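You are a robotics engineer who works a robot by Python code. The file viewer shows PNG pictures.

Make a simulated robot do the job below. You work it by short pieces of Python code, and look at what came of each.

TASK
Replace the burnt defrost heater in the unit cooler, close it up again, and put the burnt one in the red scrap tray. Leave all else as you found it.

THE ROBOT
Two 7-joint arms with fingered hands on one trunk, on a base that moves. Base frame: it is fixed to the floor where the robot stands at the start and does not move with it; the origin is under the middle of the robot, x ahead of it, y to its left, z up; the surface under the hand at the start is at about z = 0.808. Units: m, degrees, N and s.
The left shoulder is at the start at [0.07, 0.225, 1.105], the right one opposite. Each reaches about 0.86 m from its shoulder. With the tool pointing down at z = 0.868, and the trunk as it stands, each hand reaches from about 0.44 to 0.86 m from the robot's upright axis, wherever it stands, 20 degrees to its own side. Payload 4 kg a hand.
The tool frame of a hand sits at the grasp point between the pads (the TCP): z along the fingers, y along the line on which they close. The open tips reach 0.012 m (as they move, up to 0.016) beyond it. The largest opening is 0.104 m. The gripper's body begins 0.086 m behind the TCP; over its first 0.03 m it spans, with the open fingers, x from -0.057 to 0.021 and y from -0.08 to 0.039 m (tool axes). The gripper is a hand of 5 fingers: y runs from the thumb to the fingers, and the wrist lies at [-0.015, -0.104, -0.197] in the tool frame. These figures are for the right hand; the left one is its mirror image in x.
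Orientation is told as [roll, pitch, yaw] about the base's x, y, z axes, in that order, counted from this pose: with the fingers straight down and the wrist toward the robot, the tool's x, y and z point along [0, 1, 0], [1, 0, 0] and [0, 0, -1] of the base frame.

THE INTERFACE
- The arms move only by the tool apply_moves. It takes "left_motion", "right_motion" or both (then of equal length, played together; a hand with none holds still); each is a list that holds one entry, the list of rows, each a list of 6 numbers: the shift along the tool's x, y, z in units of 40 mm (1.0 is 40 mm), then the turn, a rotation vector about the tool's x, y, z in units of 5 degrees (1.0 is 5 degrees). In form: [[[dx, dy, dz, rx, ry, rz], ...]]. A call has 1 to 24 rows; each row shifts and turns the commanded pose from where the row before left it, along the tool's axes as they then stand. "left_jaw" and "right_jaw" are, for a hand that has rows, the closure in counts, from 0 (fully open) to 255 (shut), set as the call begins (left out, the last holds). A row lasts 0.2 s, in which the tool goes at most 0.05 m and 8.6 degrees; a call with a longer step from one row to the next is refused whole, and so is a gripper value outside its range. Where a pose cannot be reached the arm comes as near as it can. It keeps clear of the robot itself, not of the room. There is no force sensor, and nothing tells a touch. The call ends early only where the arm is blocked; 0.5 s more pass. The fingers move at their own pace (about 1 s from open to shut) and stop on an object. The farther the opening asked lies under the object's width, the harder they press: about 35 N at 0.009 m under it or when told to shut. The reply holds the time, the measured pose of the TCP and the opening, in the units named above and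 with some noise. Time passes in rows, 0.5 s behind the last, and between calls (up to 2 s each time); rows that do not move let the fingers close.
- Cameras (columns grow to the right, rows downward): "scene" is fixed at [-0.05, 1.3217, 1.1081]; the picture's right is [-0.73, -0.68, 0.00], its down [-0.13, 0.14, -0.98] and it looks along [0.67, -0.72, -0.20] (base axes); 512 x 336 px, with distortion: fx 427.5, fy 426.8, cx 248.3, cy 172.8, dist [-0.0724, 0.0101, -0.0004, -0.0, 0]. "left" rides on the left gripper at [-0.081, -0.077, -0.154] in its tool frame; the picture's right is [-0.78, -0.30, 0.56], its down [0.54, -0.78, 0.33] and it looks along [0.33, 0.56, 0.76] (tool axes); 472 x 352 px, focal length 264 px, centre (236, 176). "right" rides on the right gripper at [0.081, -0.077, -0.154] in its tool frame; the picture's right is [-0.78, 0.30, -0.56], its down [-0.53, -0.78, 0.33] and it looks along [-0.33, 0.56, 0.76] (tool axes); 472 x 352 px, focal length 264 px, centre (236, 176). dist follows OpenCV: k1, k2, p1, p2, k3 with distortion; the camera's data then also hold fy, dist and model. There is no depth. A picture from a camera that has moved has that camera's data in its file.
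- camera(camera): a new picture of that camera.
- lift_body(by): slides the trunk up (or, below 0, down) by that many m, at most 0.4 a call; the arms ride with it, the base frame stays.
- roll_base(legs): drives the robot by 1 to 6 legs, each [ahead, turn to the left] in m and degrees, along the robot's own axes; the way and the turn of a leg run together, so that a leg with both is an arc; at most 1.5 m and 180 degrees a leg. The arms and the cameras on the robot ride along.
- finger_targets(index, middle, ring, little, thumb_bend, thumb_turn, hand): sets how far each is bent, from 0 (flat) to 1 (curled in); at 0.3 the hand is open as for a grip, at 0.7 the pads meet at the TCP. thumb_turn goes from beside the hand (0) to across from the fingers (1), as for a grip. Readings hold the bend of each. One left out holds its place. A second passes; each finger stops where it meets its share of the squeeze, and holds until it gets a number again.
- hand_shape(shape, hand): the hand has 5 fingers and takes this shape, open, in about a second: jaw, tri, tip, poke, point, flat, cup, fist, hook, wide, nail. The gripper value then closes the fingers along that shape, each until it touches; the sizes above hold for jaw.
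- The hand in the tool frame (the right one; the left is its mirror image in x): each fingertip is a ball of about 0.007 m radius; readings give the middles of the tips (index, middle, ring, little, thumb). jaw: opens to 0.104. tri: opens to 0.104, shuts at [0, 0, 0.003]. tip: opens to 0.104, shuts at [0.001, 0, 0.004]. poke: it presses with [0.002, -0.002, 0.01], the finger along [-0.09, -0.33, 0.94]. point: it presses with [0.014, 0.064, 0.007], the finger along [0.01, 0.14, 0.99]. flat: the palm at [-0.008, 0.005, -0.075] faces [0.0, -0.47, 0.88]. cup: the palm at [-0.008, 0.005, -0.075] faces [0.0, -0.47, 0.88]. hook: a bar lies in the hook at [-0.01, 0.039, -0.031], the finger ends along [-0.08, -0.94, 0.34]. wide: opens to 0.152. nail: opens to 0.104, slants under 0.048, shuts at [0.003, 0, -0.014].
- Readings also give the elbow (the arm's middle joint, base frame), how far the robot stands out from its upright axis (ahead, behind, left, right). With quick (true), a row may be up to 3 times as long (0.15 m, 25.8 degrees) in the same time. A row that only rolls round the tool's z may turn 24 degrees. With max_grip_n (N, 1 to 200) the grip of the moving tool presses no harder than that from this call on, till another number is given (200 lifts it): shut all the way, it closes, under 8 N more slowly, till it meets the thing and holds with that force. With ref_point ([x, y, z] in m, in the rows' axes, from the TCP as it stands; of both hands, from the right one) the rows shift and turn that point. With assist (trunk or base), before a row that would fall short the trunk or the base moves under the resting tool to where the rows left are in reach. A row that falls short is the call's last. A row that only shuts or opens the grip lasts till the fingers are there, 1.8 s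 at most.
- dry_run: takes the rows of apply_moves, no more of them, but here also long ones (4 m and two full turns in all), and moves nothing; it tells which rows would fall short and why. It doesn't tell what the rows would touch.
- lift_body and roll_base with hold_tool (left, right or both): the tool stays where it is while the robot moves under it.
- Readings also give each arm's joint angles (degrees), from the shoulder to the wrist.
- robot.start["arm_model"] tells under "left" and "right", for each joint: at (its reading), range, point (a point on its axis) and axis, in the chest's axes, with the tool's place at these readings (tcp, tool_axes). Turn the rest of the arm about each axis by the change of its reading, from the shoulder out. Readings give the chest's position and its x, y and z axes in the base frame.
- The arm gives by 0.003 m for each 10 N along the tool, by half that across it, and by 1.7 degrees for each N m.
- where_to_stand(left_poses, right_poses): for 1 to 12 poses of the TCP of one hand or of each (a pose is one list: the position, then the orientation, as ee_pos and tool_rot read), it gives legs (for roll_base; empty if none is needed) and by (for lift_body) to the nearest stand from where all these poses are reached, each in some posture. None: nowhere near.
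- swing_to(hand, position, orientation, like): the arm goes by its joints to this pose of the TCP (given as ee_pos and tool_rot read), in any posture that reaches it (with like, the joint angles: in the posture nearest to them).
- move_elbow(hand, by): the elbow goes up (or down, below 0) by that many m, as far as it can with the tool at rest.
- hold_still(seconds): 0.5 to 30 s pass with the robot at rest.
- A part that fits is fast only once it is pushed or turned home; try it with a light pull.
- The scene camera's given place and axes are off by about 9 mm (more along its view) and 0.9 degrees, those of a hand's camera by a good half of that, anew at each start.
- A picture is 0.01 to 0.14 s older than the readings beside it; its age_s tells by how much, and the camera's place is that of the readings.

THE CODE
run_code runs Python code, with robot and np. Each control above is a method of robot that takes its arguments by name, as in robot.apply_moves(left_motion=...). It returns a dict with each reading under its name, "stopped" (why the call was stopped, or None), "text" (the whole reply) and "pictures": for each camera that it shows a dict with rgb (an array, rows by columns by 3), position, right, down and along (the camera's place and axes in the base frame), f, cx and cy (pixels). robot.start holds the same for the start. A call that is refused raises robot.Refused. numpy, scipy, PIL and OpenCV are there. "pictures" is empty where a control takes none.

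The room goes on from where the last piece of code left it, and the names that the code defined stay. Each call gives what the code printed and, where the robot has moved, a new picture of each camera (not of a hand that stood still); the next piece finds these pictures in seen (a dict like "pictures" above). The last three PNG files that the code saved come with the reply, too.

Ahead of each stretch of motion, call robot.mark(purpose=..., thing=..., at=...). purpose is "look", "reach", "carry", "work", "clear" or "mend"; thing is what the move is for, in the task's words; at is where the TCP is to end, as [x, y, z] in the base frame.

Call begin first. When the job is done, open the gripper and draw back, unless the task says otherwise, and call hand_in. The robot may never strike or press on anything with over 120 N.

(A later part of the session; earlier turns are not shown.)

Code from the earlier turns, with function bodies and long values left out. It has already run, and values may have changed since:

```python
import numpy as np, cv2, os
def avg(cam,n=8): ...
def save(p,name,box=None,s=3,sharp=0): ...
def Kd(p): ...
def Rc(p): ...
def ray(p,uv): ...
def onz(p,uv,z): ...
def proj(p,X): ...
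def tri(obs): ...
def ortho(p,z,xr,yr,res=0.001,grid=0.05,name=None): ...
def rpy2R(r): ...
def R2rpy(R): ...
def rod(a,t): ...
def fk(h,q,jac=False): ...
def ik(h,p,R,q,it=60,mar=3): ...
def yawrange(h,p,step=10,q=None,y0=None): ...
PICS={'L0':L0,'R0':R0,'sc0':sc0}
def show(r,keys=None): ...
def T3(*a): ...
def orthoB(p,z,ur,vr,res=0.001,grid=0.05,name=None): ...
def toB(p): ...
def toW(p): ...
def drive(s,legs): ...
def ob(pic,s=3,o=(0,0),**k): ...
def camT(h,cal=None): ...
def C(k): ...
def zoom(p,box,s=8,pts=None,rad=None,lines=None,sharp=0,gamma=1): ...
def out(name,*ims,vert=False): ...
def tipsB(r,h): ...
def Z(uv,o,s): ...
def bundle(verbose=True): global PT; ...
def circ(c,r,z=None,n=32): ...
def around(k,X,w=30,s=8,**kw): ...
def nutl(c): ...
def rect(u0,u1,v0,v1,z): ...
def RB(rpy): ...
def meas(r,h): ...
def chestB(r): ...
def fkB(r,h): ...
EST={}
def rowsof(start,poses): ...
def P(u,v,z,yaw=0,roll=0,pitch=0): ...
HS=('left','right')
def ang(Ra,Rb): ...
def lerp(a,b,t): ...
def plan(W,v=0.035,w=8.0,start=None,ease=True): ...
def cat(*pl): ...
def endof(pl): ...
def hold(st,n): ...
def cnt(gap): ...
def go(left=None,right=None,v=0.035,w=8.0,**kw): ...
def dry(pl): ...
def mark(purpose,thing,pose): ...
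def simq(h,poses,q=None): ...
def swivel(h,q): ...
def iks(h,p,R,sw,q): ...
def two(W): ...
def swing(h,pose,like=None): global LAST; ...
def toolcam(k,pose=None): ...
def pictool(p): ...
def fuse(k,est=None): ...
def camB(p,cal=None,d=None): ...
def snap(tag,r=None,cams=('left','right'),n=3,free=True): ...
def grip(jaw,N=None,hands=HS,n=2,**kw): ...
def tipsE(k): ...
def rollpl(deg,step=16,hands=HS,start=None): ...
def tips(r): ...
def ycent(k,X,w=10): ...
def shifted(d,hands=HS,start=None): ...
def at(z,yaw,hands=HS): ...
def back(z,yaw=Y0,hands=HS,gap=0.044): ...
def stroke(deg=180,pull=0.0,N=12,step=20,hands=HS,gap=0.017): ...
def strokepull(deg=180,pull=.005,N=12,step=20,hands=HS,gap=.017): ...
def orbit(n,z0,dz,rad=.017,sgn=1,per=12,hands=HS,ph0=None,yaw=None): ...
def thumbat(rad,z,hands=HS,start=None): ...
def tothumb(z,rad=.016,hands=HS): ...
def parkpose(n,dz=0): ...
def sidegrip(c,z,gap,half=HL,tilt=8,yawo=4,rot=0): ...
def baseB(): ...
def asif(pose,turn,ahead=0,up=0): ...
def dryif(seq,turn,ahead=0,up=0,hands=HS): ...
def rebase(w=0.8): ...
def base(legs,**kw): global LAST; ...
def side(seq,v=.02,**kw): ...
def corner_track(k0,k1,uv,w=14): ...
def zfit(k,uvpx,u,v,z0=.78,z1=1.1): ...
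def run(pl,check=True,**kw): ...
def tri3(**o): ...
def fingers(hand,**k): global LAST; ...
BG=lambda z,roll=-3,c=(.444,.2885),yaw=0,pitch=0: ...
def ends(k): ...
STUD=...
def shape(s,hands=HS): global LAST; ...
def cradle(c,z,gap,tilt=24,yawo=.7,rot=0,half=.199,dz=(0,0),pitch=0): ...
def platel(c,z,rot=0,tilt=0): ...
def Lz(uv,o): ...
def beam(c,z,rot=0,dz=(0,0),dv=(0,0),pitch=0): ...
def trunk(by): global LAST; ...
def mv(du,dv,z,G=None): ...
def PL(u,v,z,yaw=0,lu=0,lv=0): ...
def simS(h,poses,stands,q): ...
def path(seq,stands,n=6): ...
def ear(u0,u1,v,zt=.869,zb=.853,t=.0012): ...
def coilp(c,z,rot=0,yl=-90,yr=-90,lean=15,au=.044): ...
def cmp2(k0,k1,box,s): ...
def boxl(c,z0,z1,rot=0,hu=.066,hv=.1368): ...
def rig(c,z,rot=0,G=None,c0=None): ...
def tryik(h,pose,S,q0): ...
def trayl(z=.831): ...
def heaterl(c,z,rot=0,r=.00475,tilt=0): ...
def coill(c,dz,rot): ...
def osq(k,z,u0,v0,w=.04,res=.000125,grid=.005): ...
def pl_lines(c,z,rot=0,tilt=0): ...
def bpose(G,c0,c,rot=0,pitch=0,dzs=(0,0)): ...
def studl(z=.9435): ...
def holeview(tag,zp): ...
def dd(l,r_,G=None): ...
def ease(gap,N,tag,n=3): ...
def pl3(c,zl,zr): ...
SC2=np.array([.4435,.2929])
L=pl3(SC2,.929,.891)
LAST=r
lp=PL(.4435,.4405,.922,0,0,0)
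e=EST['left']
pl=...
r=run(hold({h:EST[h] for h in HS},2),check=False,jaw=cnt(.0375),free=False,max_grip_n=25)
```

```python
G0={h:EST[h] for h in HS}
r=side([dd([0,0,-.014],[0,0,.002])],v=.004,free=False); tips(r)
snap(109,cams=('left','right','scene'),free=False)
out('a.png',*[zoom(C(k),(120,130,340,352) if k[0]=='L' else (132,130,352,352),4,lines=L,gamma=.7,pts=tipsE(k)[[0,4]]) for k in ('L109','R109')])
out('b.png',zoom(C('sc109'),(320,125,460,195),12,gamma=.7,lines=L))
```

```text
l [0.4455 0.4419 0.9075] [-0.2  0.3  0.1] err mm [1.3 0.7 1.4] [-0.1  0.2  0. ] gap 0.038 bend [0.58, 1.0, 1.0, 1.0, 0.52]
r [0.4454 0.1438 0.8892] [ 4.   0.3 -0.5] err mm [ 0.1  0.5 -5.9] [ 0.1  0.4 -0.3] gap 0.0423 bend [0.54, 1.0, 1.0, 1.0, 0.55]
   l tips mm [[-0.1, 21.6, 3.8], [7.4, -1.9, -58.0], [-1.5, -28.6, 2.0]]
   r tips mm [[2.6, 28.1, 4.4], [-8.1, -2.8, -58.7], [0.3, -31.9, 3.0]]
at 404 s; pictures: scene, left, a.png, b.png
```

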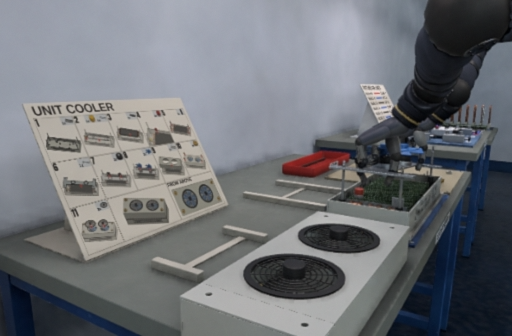

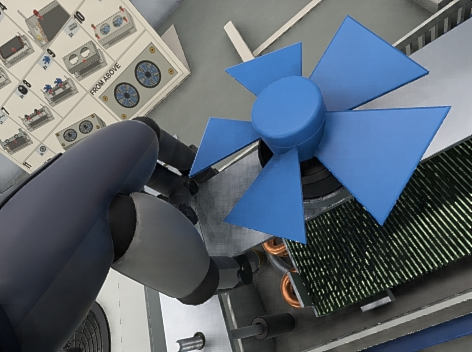

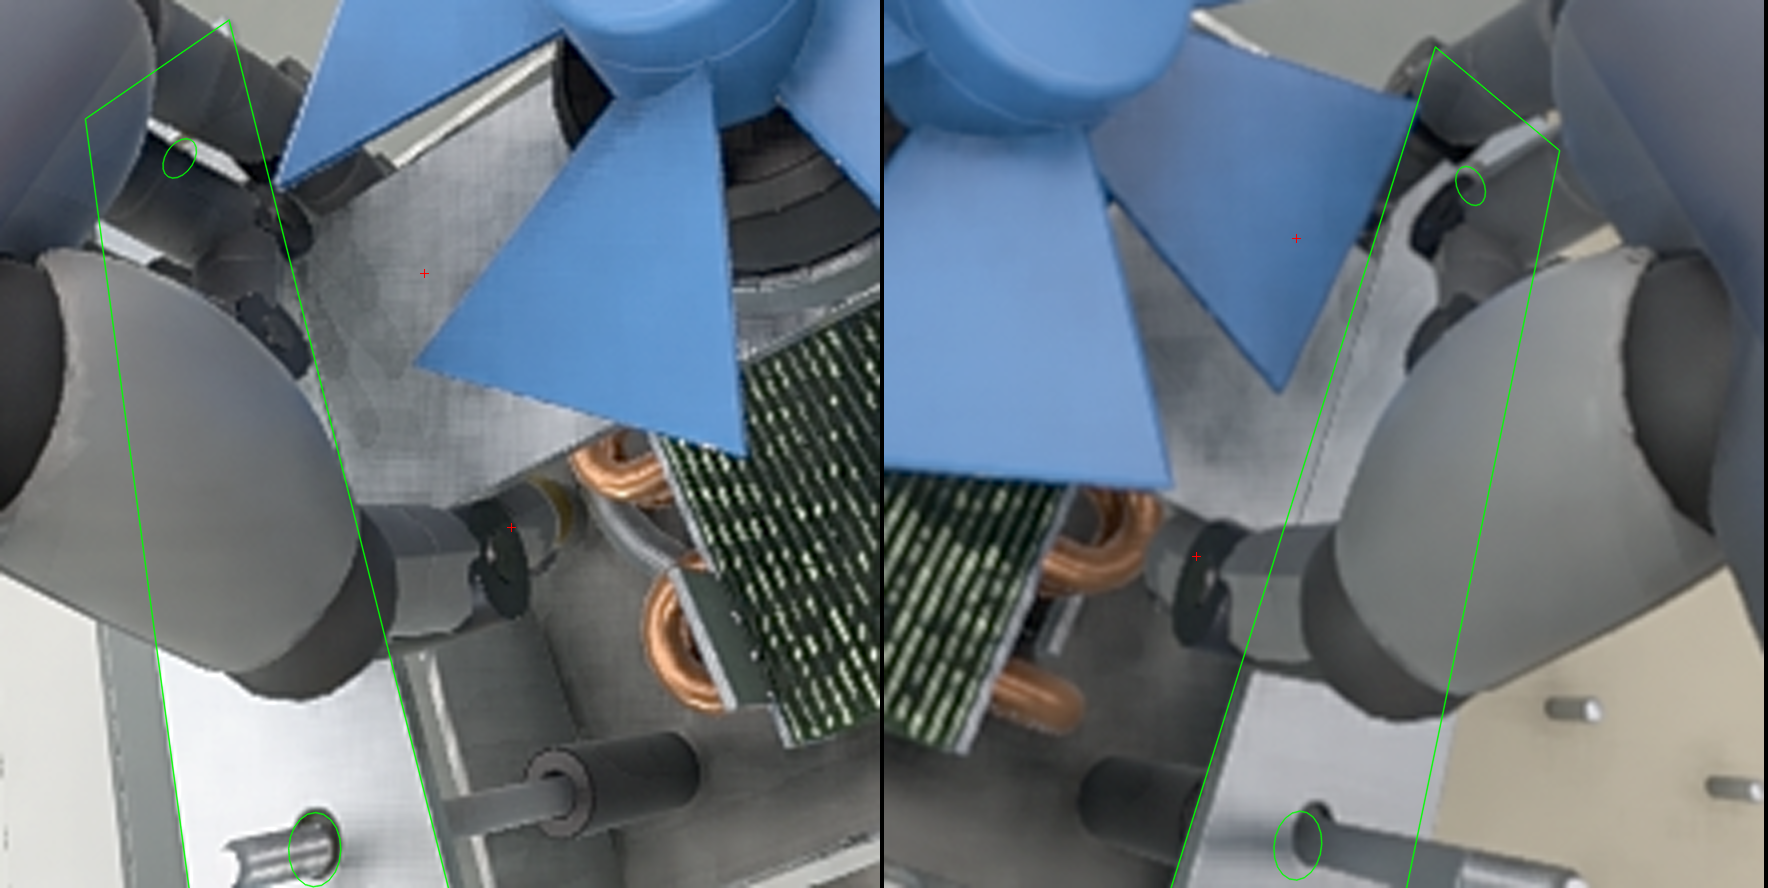

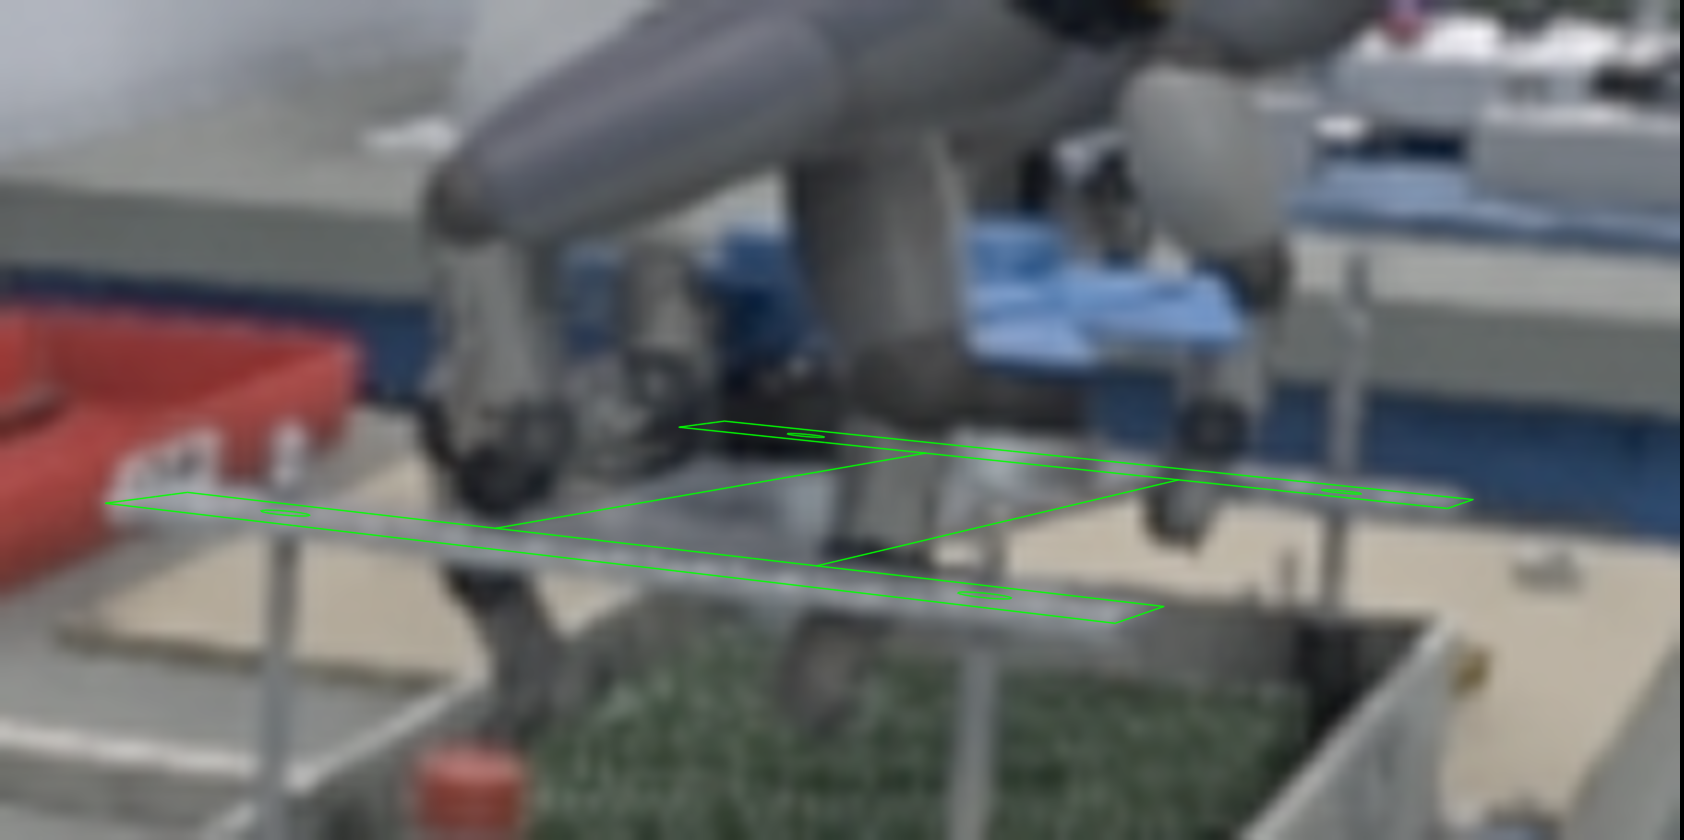

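```python
import inspect
snap(110,cams=('left','right','scene'),free=False)
L=pl3(SC2,.929,.891)
out('a.png',zoom(C('sc110'),(300,105,460,215),10,gamma=.7,lines=L,pts=[[*STUD[n],.9437] for n in STUD]))
out('b.png',*[cv2.resize(PICS[k+'110']['rgb'],None,fx=2,fy=2,interpolation=cv2.INTER_CUBIC) for k in 'LR'])
out('c.png',cv2.resize(PICS['sc110']['rgb'],None,fx=3,fy=3,interpolation=cv2.INTER_CUBIC))
show(LAST); tips(LAST); print(EST)
```

```text
stopped: None t 404.5
left [0.3539 0.5182 0.9075] [-0.2, 0.3, 11.0] gap 0.038 bend [0.58, 1.0, 1.0, 1.0, 0.52, 1.0] q [70.5, 44.7, -100.0, 119.0, 27.6, -72.4, 89.1]
right [0.4102 0.2254 0.8892] [4.0, 0.3, 10.4] gap 0.0423 bend [0.54, 1.0, 1.0, 1.0, 0.55, 1.0] q [95.3, 40.1, -134.2, 118.2, -154.5, 54.1, -66.9]
base [-0.0978, 0.2898, 10.9] chest [-0.0959, 0.2904, 1.2689]
   l tips mm [[-0.1, 21.6, 3.8], [7.4, -1.9, -58.0], [-1.5, -28.6, 2.0]]
   r tips mm [[2.6, 28.1, 4.4], [-8.1, -2.8, -58.7], [0.3, -31.9, 3.0]]
{'left': (array([0.4442, 0.4412, 0.9061]), array([[-0.0011,  1.    , -0.0022],
       [ 1.    ,  0.0011, -0.0011],
       [-0.0011, -0.0022, -1.    ]])), 'right': (array([0.4453, 0.1432, 0.8951]), array([[ 0.0029,  1.    ,  0.0017],
       [ 0.9977, -0.003 ,  0.0683],
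       [ 0.0683,  0.0015, -0.9977]]))}
at 404 s; pictures: a.png, b.png, c.png
```

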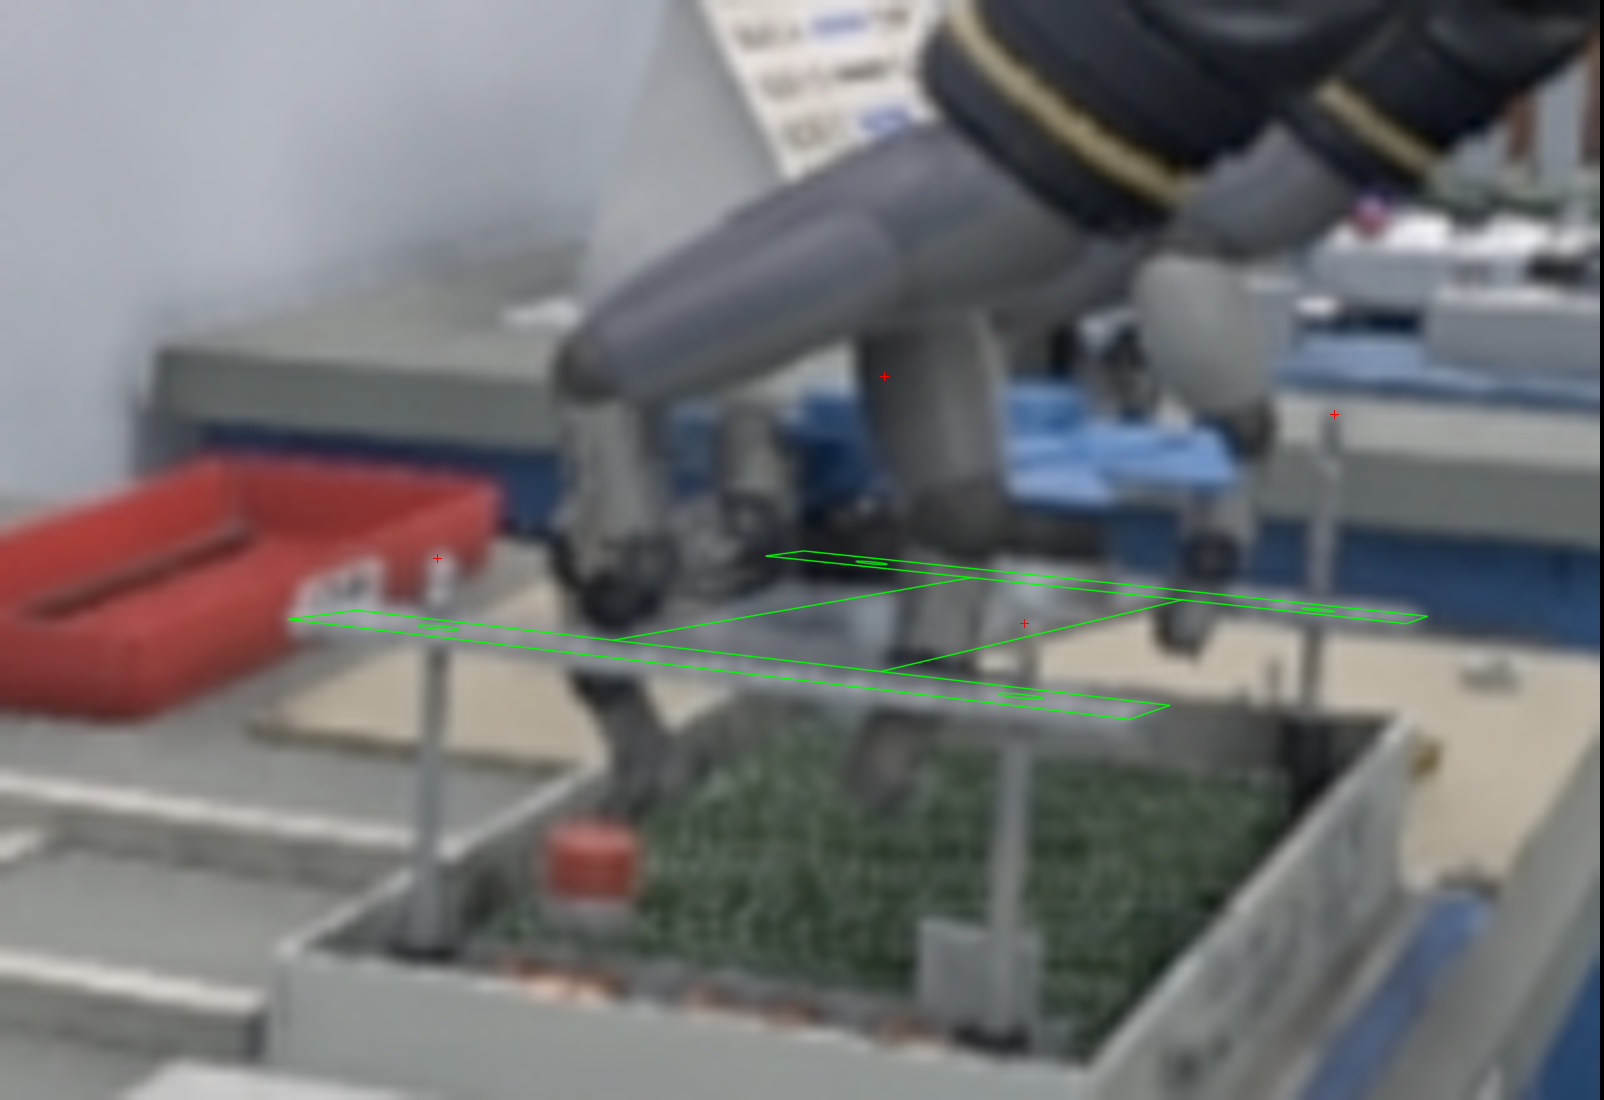

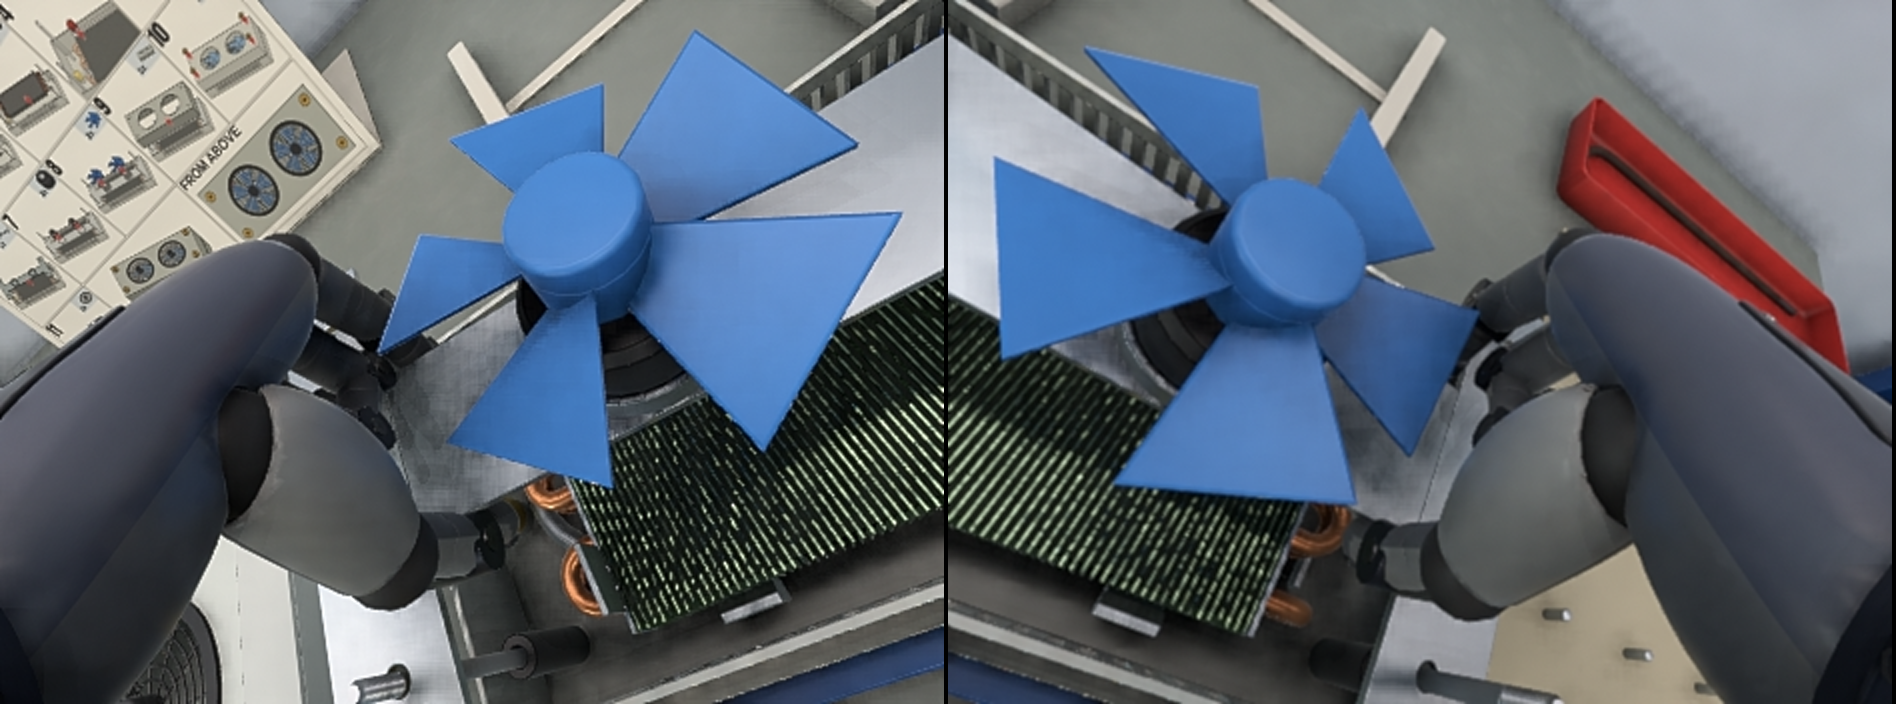

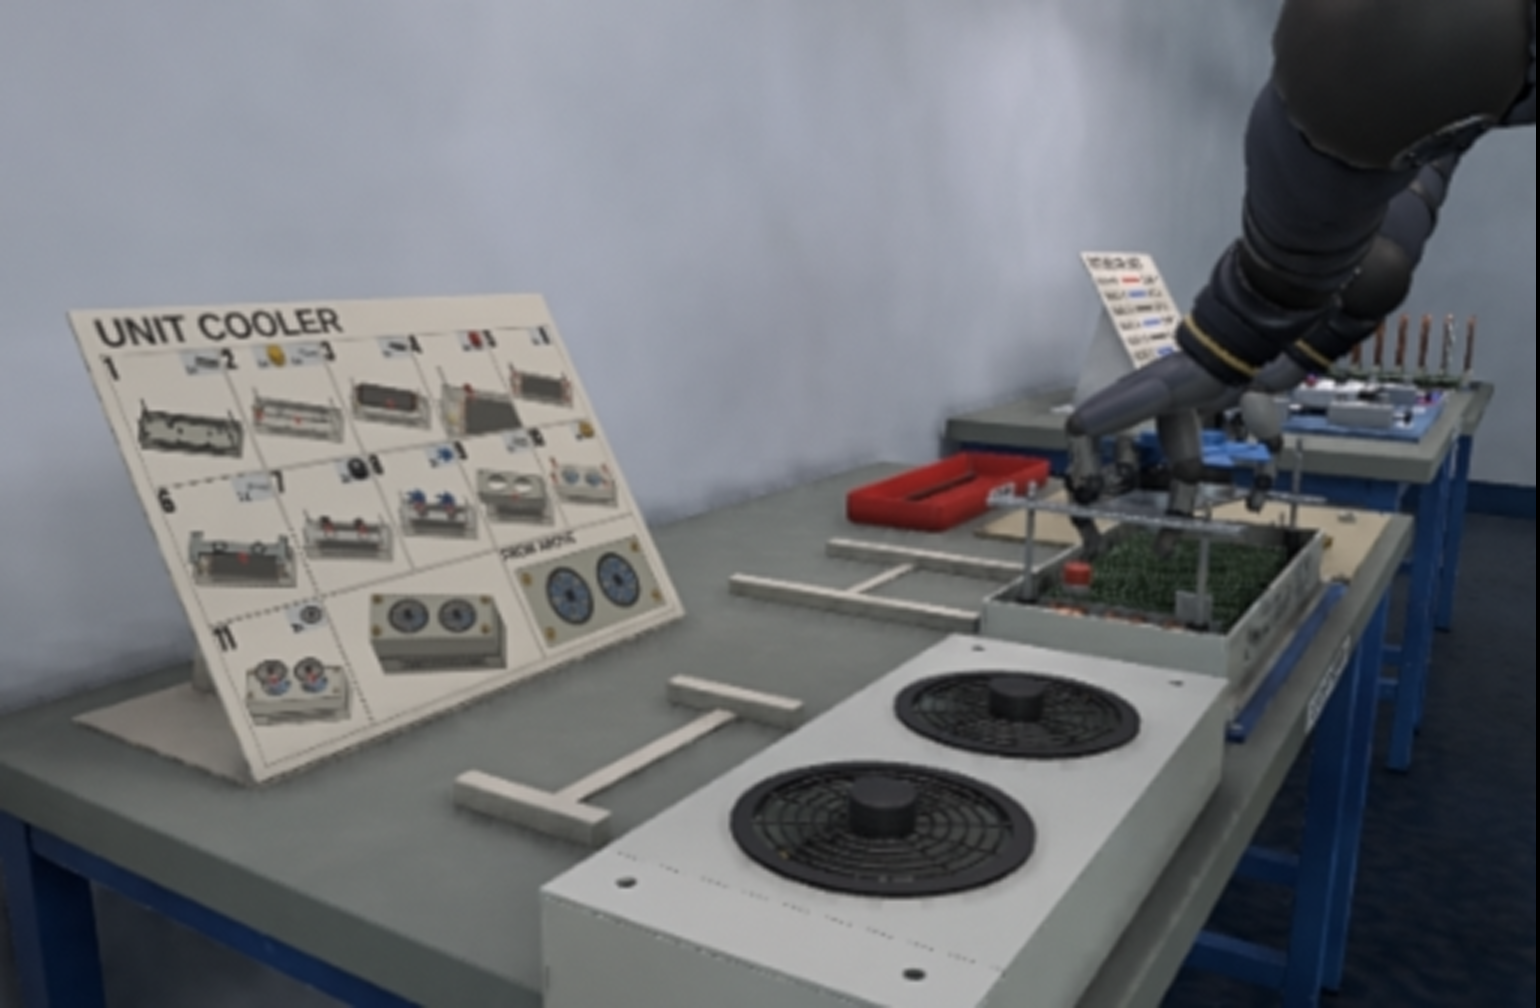

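```python
tgt=(EST['left'][0]+[0,0,-0.008],EST['left'][1])
mark('mend','fan bridge',tgt)
r=go(left=tgt,v=0.003,free=False); tips(r); show(r)
snap(111,cams=('left','right','scene'),free=False)
out('a.png',zoom(C('sc111'),(300,125,460,215),10,gamma=.7,lines=L,pts=[[*STUD[n],.9437] for n in STUD]))
out('b.png',*[cv2.resize(PICS[k+'111']['rgb'],None,fx=2,fy=2,interpolation=cv2.INTER_CUBIC) for k in 'LR'])
```

```text
l [0.4443 0.44   0.9051] [ 0.  -1.2  0.1] err mm [ 0.1 -1.2  7. ] [ 0.1 -1.3  0. ] gap 0.037 bend [0.56, 0.97, 0.97, 0.98, 0.54]
   l tips mm [[0.9, 23.3, 4.0], [7.0, -5.4, -54.1], [-0.1, -29.5, 3.5]]
   r tips mm [[1.5, 28.0, 3.9], [-8.1, -2.8, -58.7], [0.3, -31.9, 3.0]]
stopped: None t 405.8
left [0.3531 0.5161 0.9051] [0.0, -1.2, 11.0] gap 0.037 bend [0.56, 0.97, 0.97, 0.98, 0.54, 1.0] q [69.8, 44.5, -100.1, 119.1, 25.6, -72.7, 89.8]
right [0.4099 0.2253 0.8896] [4.0, 0.5, 10.8] gap 0.0426 bend [0.54, 1.0, 1.0, 1.0, 0.55, 1.0] q [95.5, 40.0, -134.3, 117.9, -154.0, 53.4, -67.4]
base [-0.0978, 0.2898, 10.9] chest [-0.0965, 0.2894, 1.27]
at 406 s; pictures: scene, a.png, b.png
```

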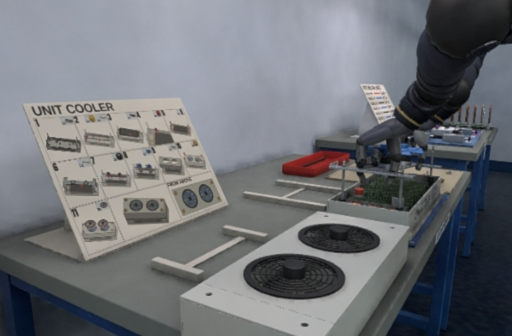

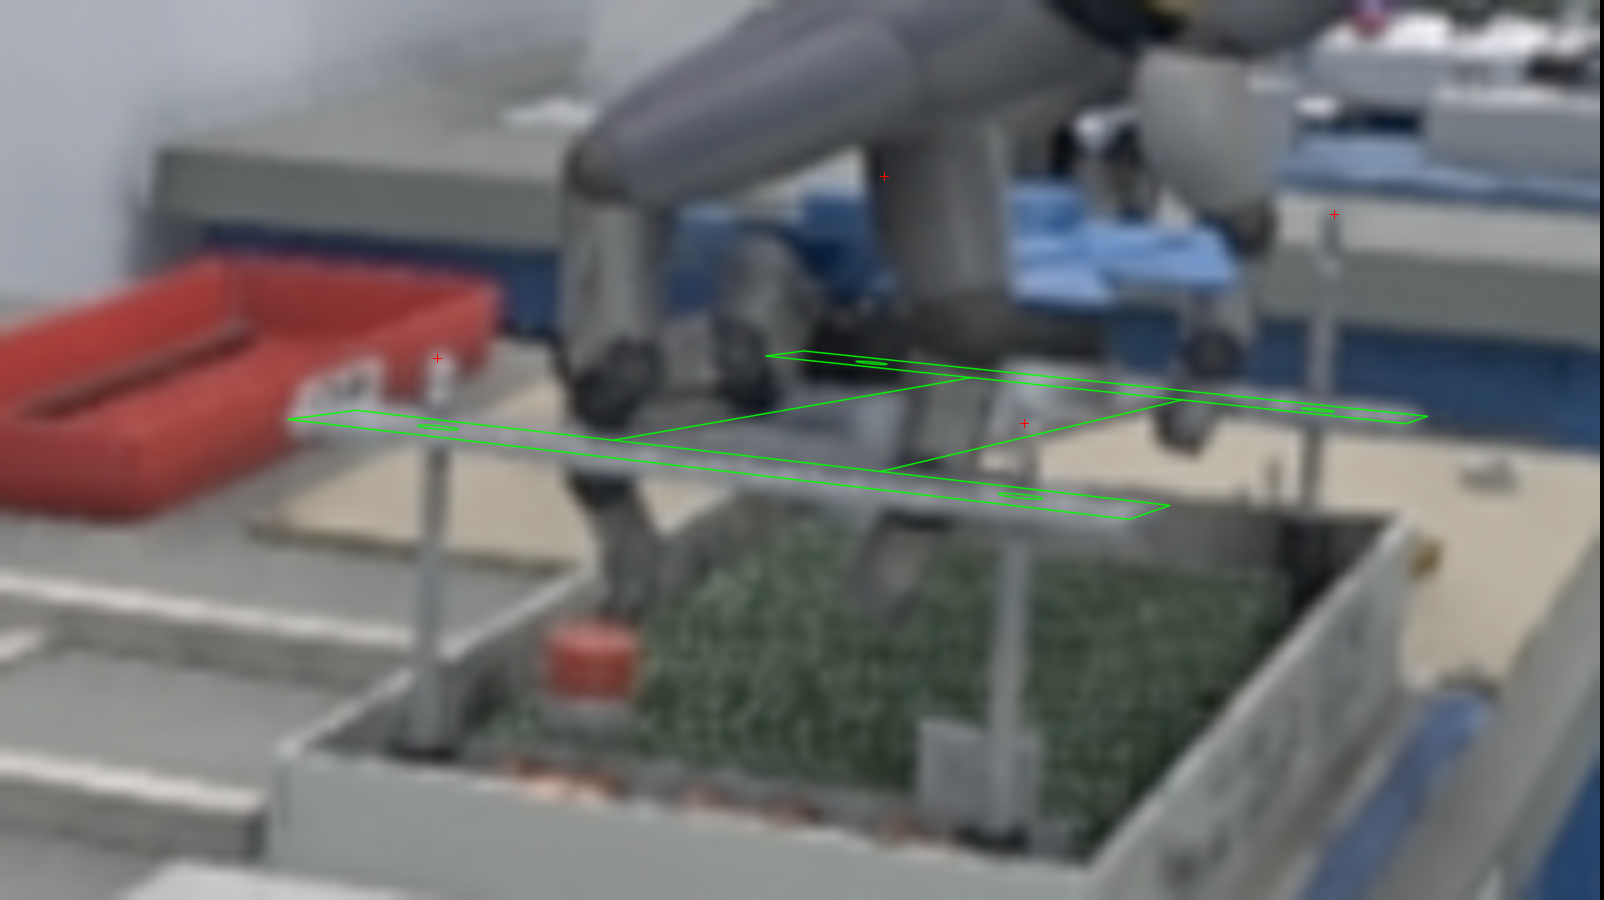

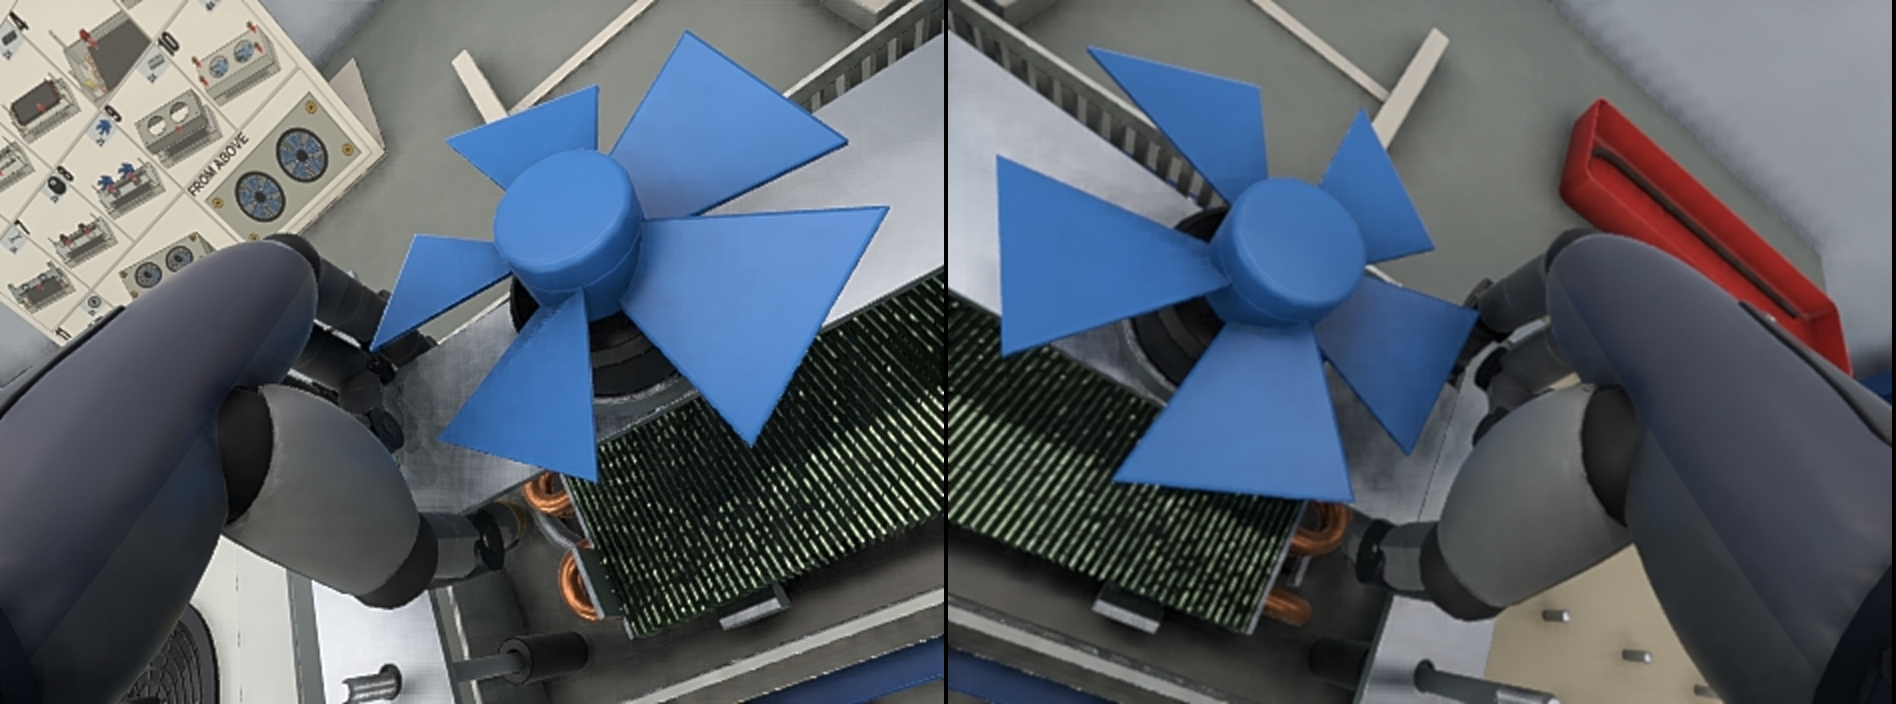

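```python
tgt=(EST['left'][0]+[0,0,-0.009],EST['left'][1])
mark('mend','fan bridge',tgt)
r=go(left=tgt,v=0.003,free=False); tips(r); show(r)
snap(112,cams=('left','right','scene'),free=False)
out('a.png',zoom(C('sc112'),(300,125,460,215),10,gamma=.7,lines=L,pts=[[*STUD[n],.9437] for n in STUD]))
out('b.png',*[cv2.resize(PICS[k+'112']['rgb'],None,fx=2,fy=2,interpolation=cv2.INTER_CUBIC) for k in 'LR'])
```

```text
l [0.4476 0.4393 0.9053] [ 0.1 -2.5  0.2] err mm [ 3.4 -1.9 16.2] [ 0.2 -2.6  0.1] gap 0.0364 bend [0.56, 0.96, 0.96, 0.97, 0.54]
   l tips mm [[0.9, 23.3, 4.0], [7.4, -5.7, -52.6], [0.2, -29.8, 2.9]]
   r tips mm [[-0.2, 28.6, 3.4], [-8.1, -2.8, -58.7], [0.3, -31.9, 3.0]]
stopped: None t 407.1
left [0.3565 0.516  0.9053] [0.1, -2.5, 11.1] gap 0.0364 bend [0.56, 0.96, 0.96, 0.97, 0.54, 1.0] q [69.1, 44.2, -100.1, 119.0, 23.5, -72.9, 90.6]
right [0.408  0.2243 0.8899] [4.0, 0.4, 10.9] gap 0.0422 bend [0.53, 1.0, 1.0, 1.0, 0.55, 1.0] q [95.4, 39.9, -134.3, 117.8, -154.1, 53.3, -67.4]
base [-0.0978, 0.2898, 10.9] chest [-0.0996, 0.2898, 1.2688]
at 407 s; pictures: scene, a.png, b.png
```

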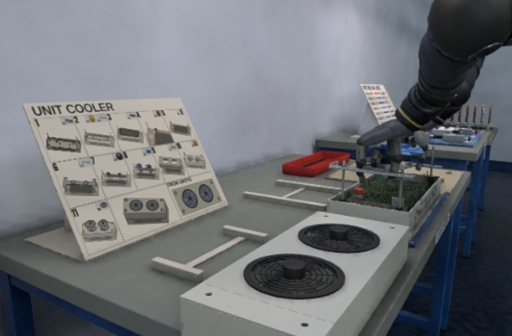

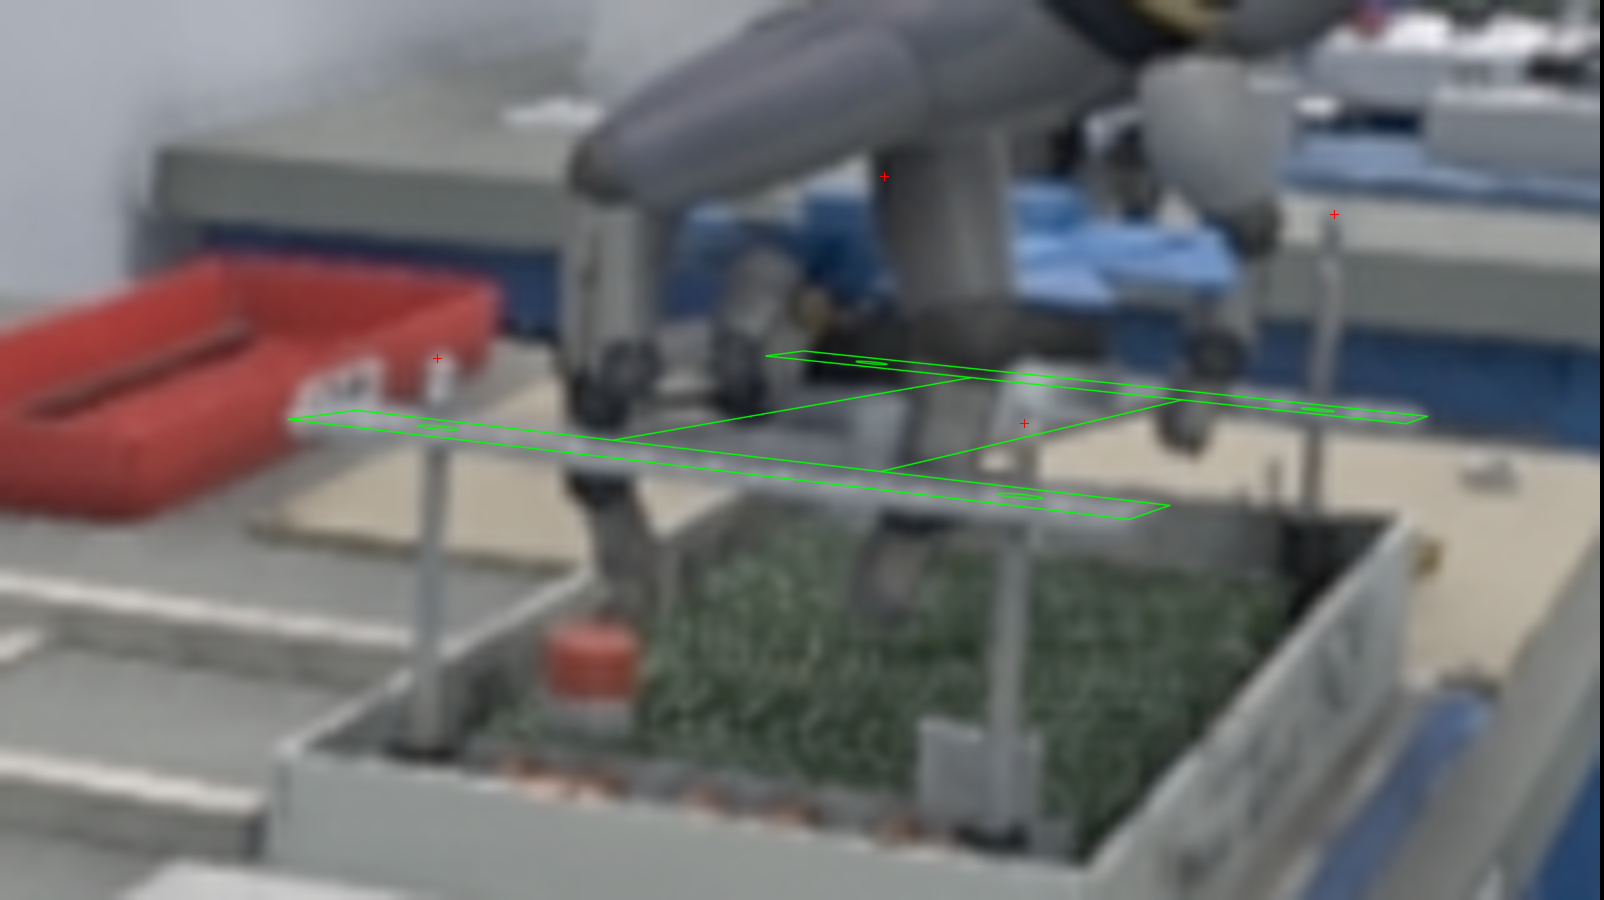

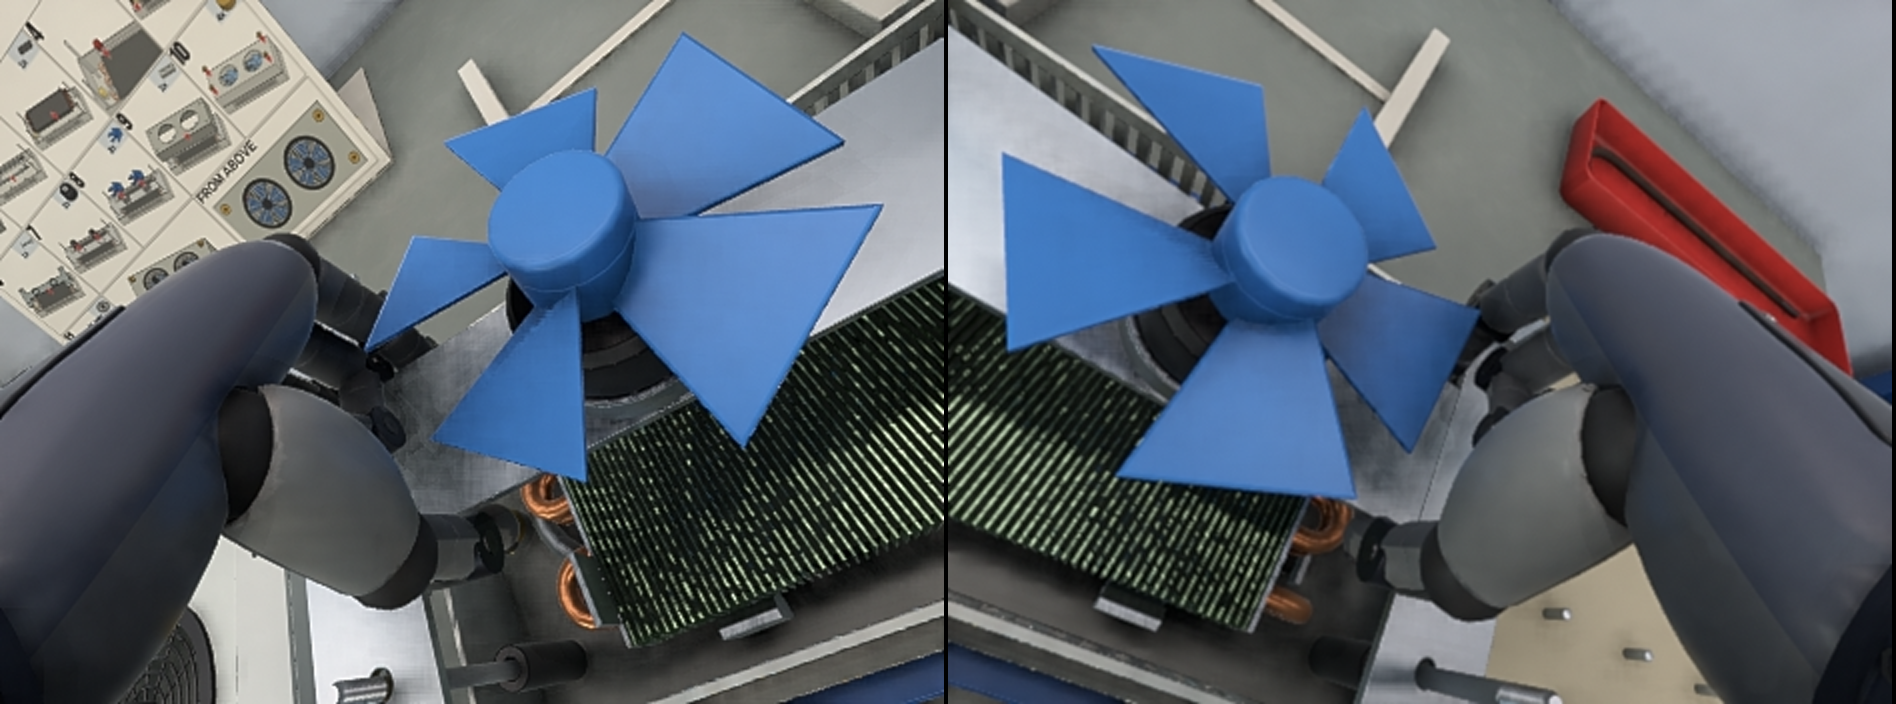

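```python
def shift(k0,k1,box):
    a=cv2.cvtColor(PICS[k0]['rgb'],cv2.COLOR_RGB2GRAY).astype(np.float32); b=cv2.cvtColor(PICS[k1]['rgb'],cv2.COLOR_RGB2GRAY).astype(np.float32)
    t=a[box[1]:box[3],box[0]:box[2]]; M=np.array([[1,0,box[0]],[0,1,box[1]]],np.float32)
    cc,M=cv2.findTransformECC(t,b,M,cv2.MOTION_TRANSLATION,(3,100,1e-6),None,1)
    return round(cc,3),np.round(M[:,2]-box[:2],2)
for k in ('sc111','sc112'):
    print(k,'FLbar',shift('sc110',k,(334,164,353,174)),'NLbar',shift('sc110',k,(398,173,420,181)),'NRbar',shift('sc110',k,(426,163,445,170)),'pan',shift('sc110',k,(324,196,345,212)),'panR',shift('sc110',k,(430,172,446,190)))
out('a.png',zoom(C('L112'),(150,310,310,352),12,gamma=.8),zoom(C('R112'),(180,310,340,352),12,gamma=.8),vert=True)
```

```text
sc111 FLbar (0.998, array([0.03, 0.02])) NLbar (0.996, array([-0.07,  0.08])) NRbar (0.999, array([-0.  ,  0.01])) pan (0.999, array([ 0.05, -0.01])) panR (0.999, array([-0.02,  0.01]))
sc112 FLbar (0.996, array([-0.03,  0.03])) NLbar (0.981, array([-0.13,  0.1 ])) NRbar (0.996, array([0.13, 0.02])) pan (0.997, array([-0.02,  0.01])) panR (0.994, array([ 0.22, -0.1 ]))
at 407 s; pictures: a.png
```

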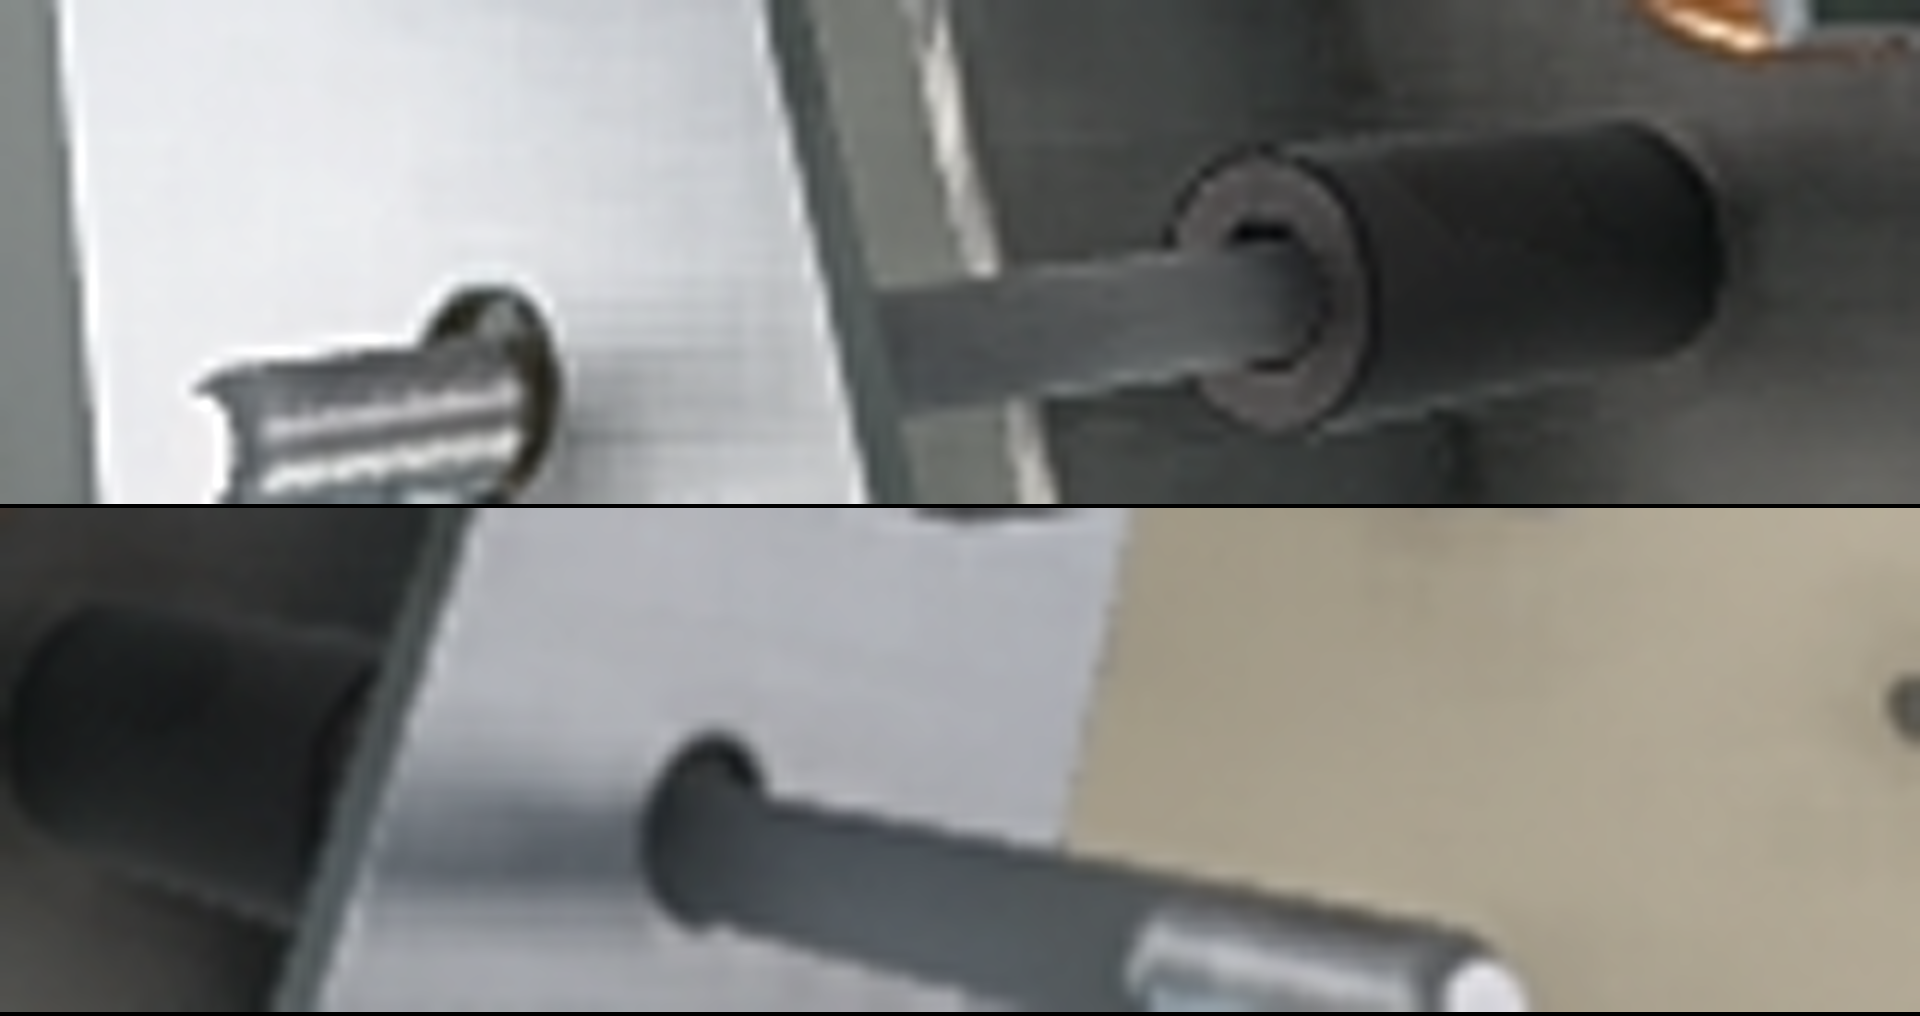

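```python
ims=[]
for k,n,box in (('R112','NR',(215,315,320,352)),('L112','NL',(155,315,260,352))):
    ims.append(zoom(C(k),box,18,gamma=.8))
    ims.append(zoom(C(k),box,18,gamma=.8,lines=[circ([*STUD[n],z],.0025,n=24) for z in (.9435,.935,.9275,.92,.892)]))
out('a.png',*ims[:2],vert=True); out('b.png',*ims[2:],vert=True)
print([k for k in PICS][-60:])
```

```text
['L93', 'R93', 'sc93', 'L94', 'R94', 'sc94', 'L95', 'R95', 'sc95', 'L96', 'R96', 'sc96', 'L97', 'R97', 'sc97', 'L98', 'R98', 'sc98', 'L99', 'R99', 'sc99', 'L100', 'R100', 'sc100', 'L101', 'R101', 'sc101', 'L102', 'R102', 'sc102', 'L103', 'R103', 'sc103', 'L104', 'R104', 'sc104', 'L105', 'R105', 'sc105', 'L106', 'R106', 'sc106', 'L107', 'R107', 'sc107', 'L108', 'R108', 'sc108', 'L109', 'R109', 'sc109', 'L110', 'R110', 'sc110', 'L111', 'R111', 'sc111', 'L112', 'R112', 'sc112']
at 407 s; pictures: a.png, b.png
```

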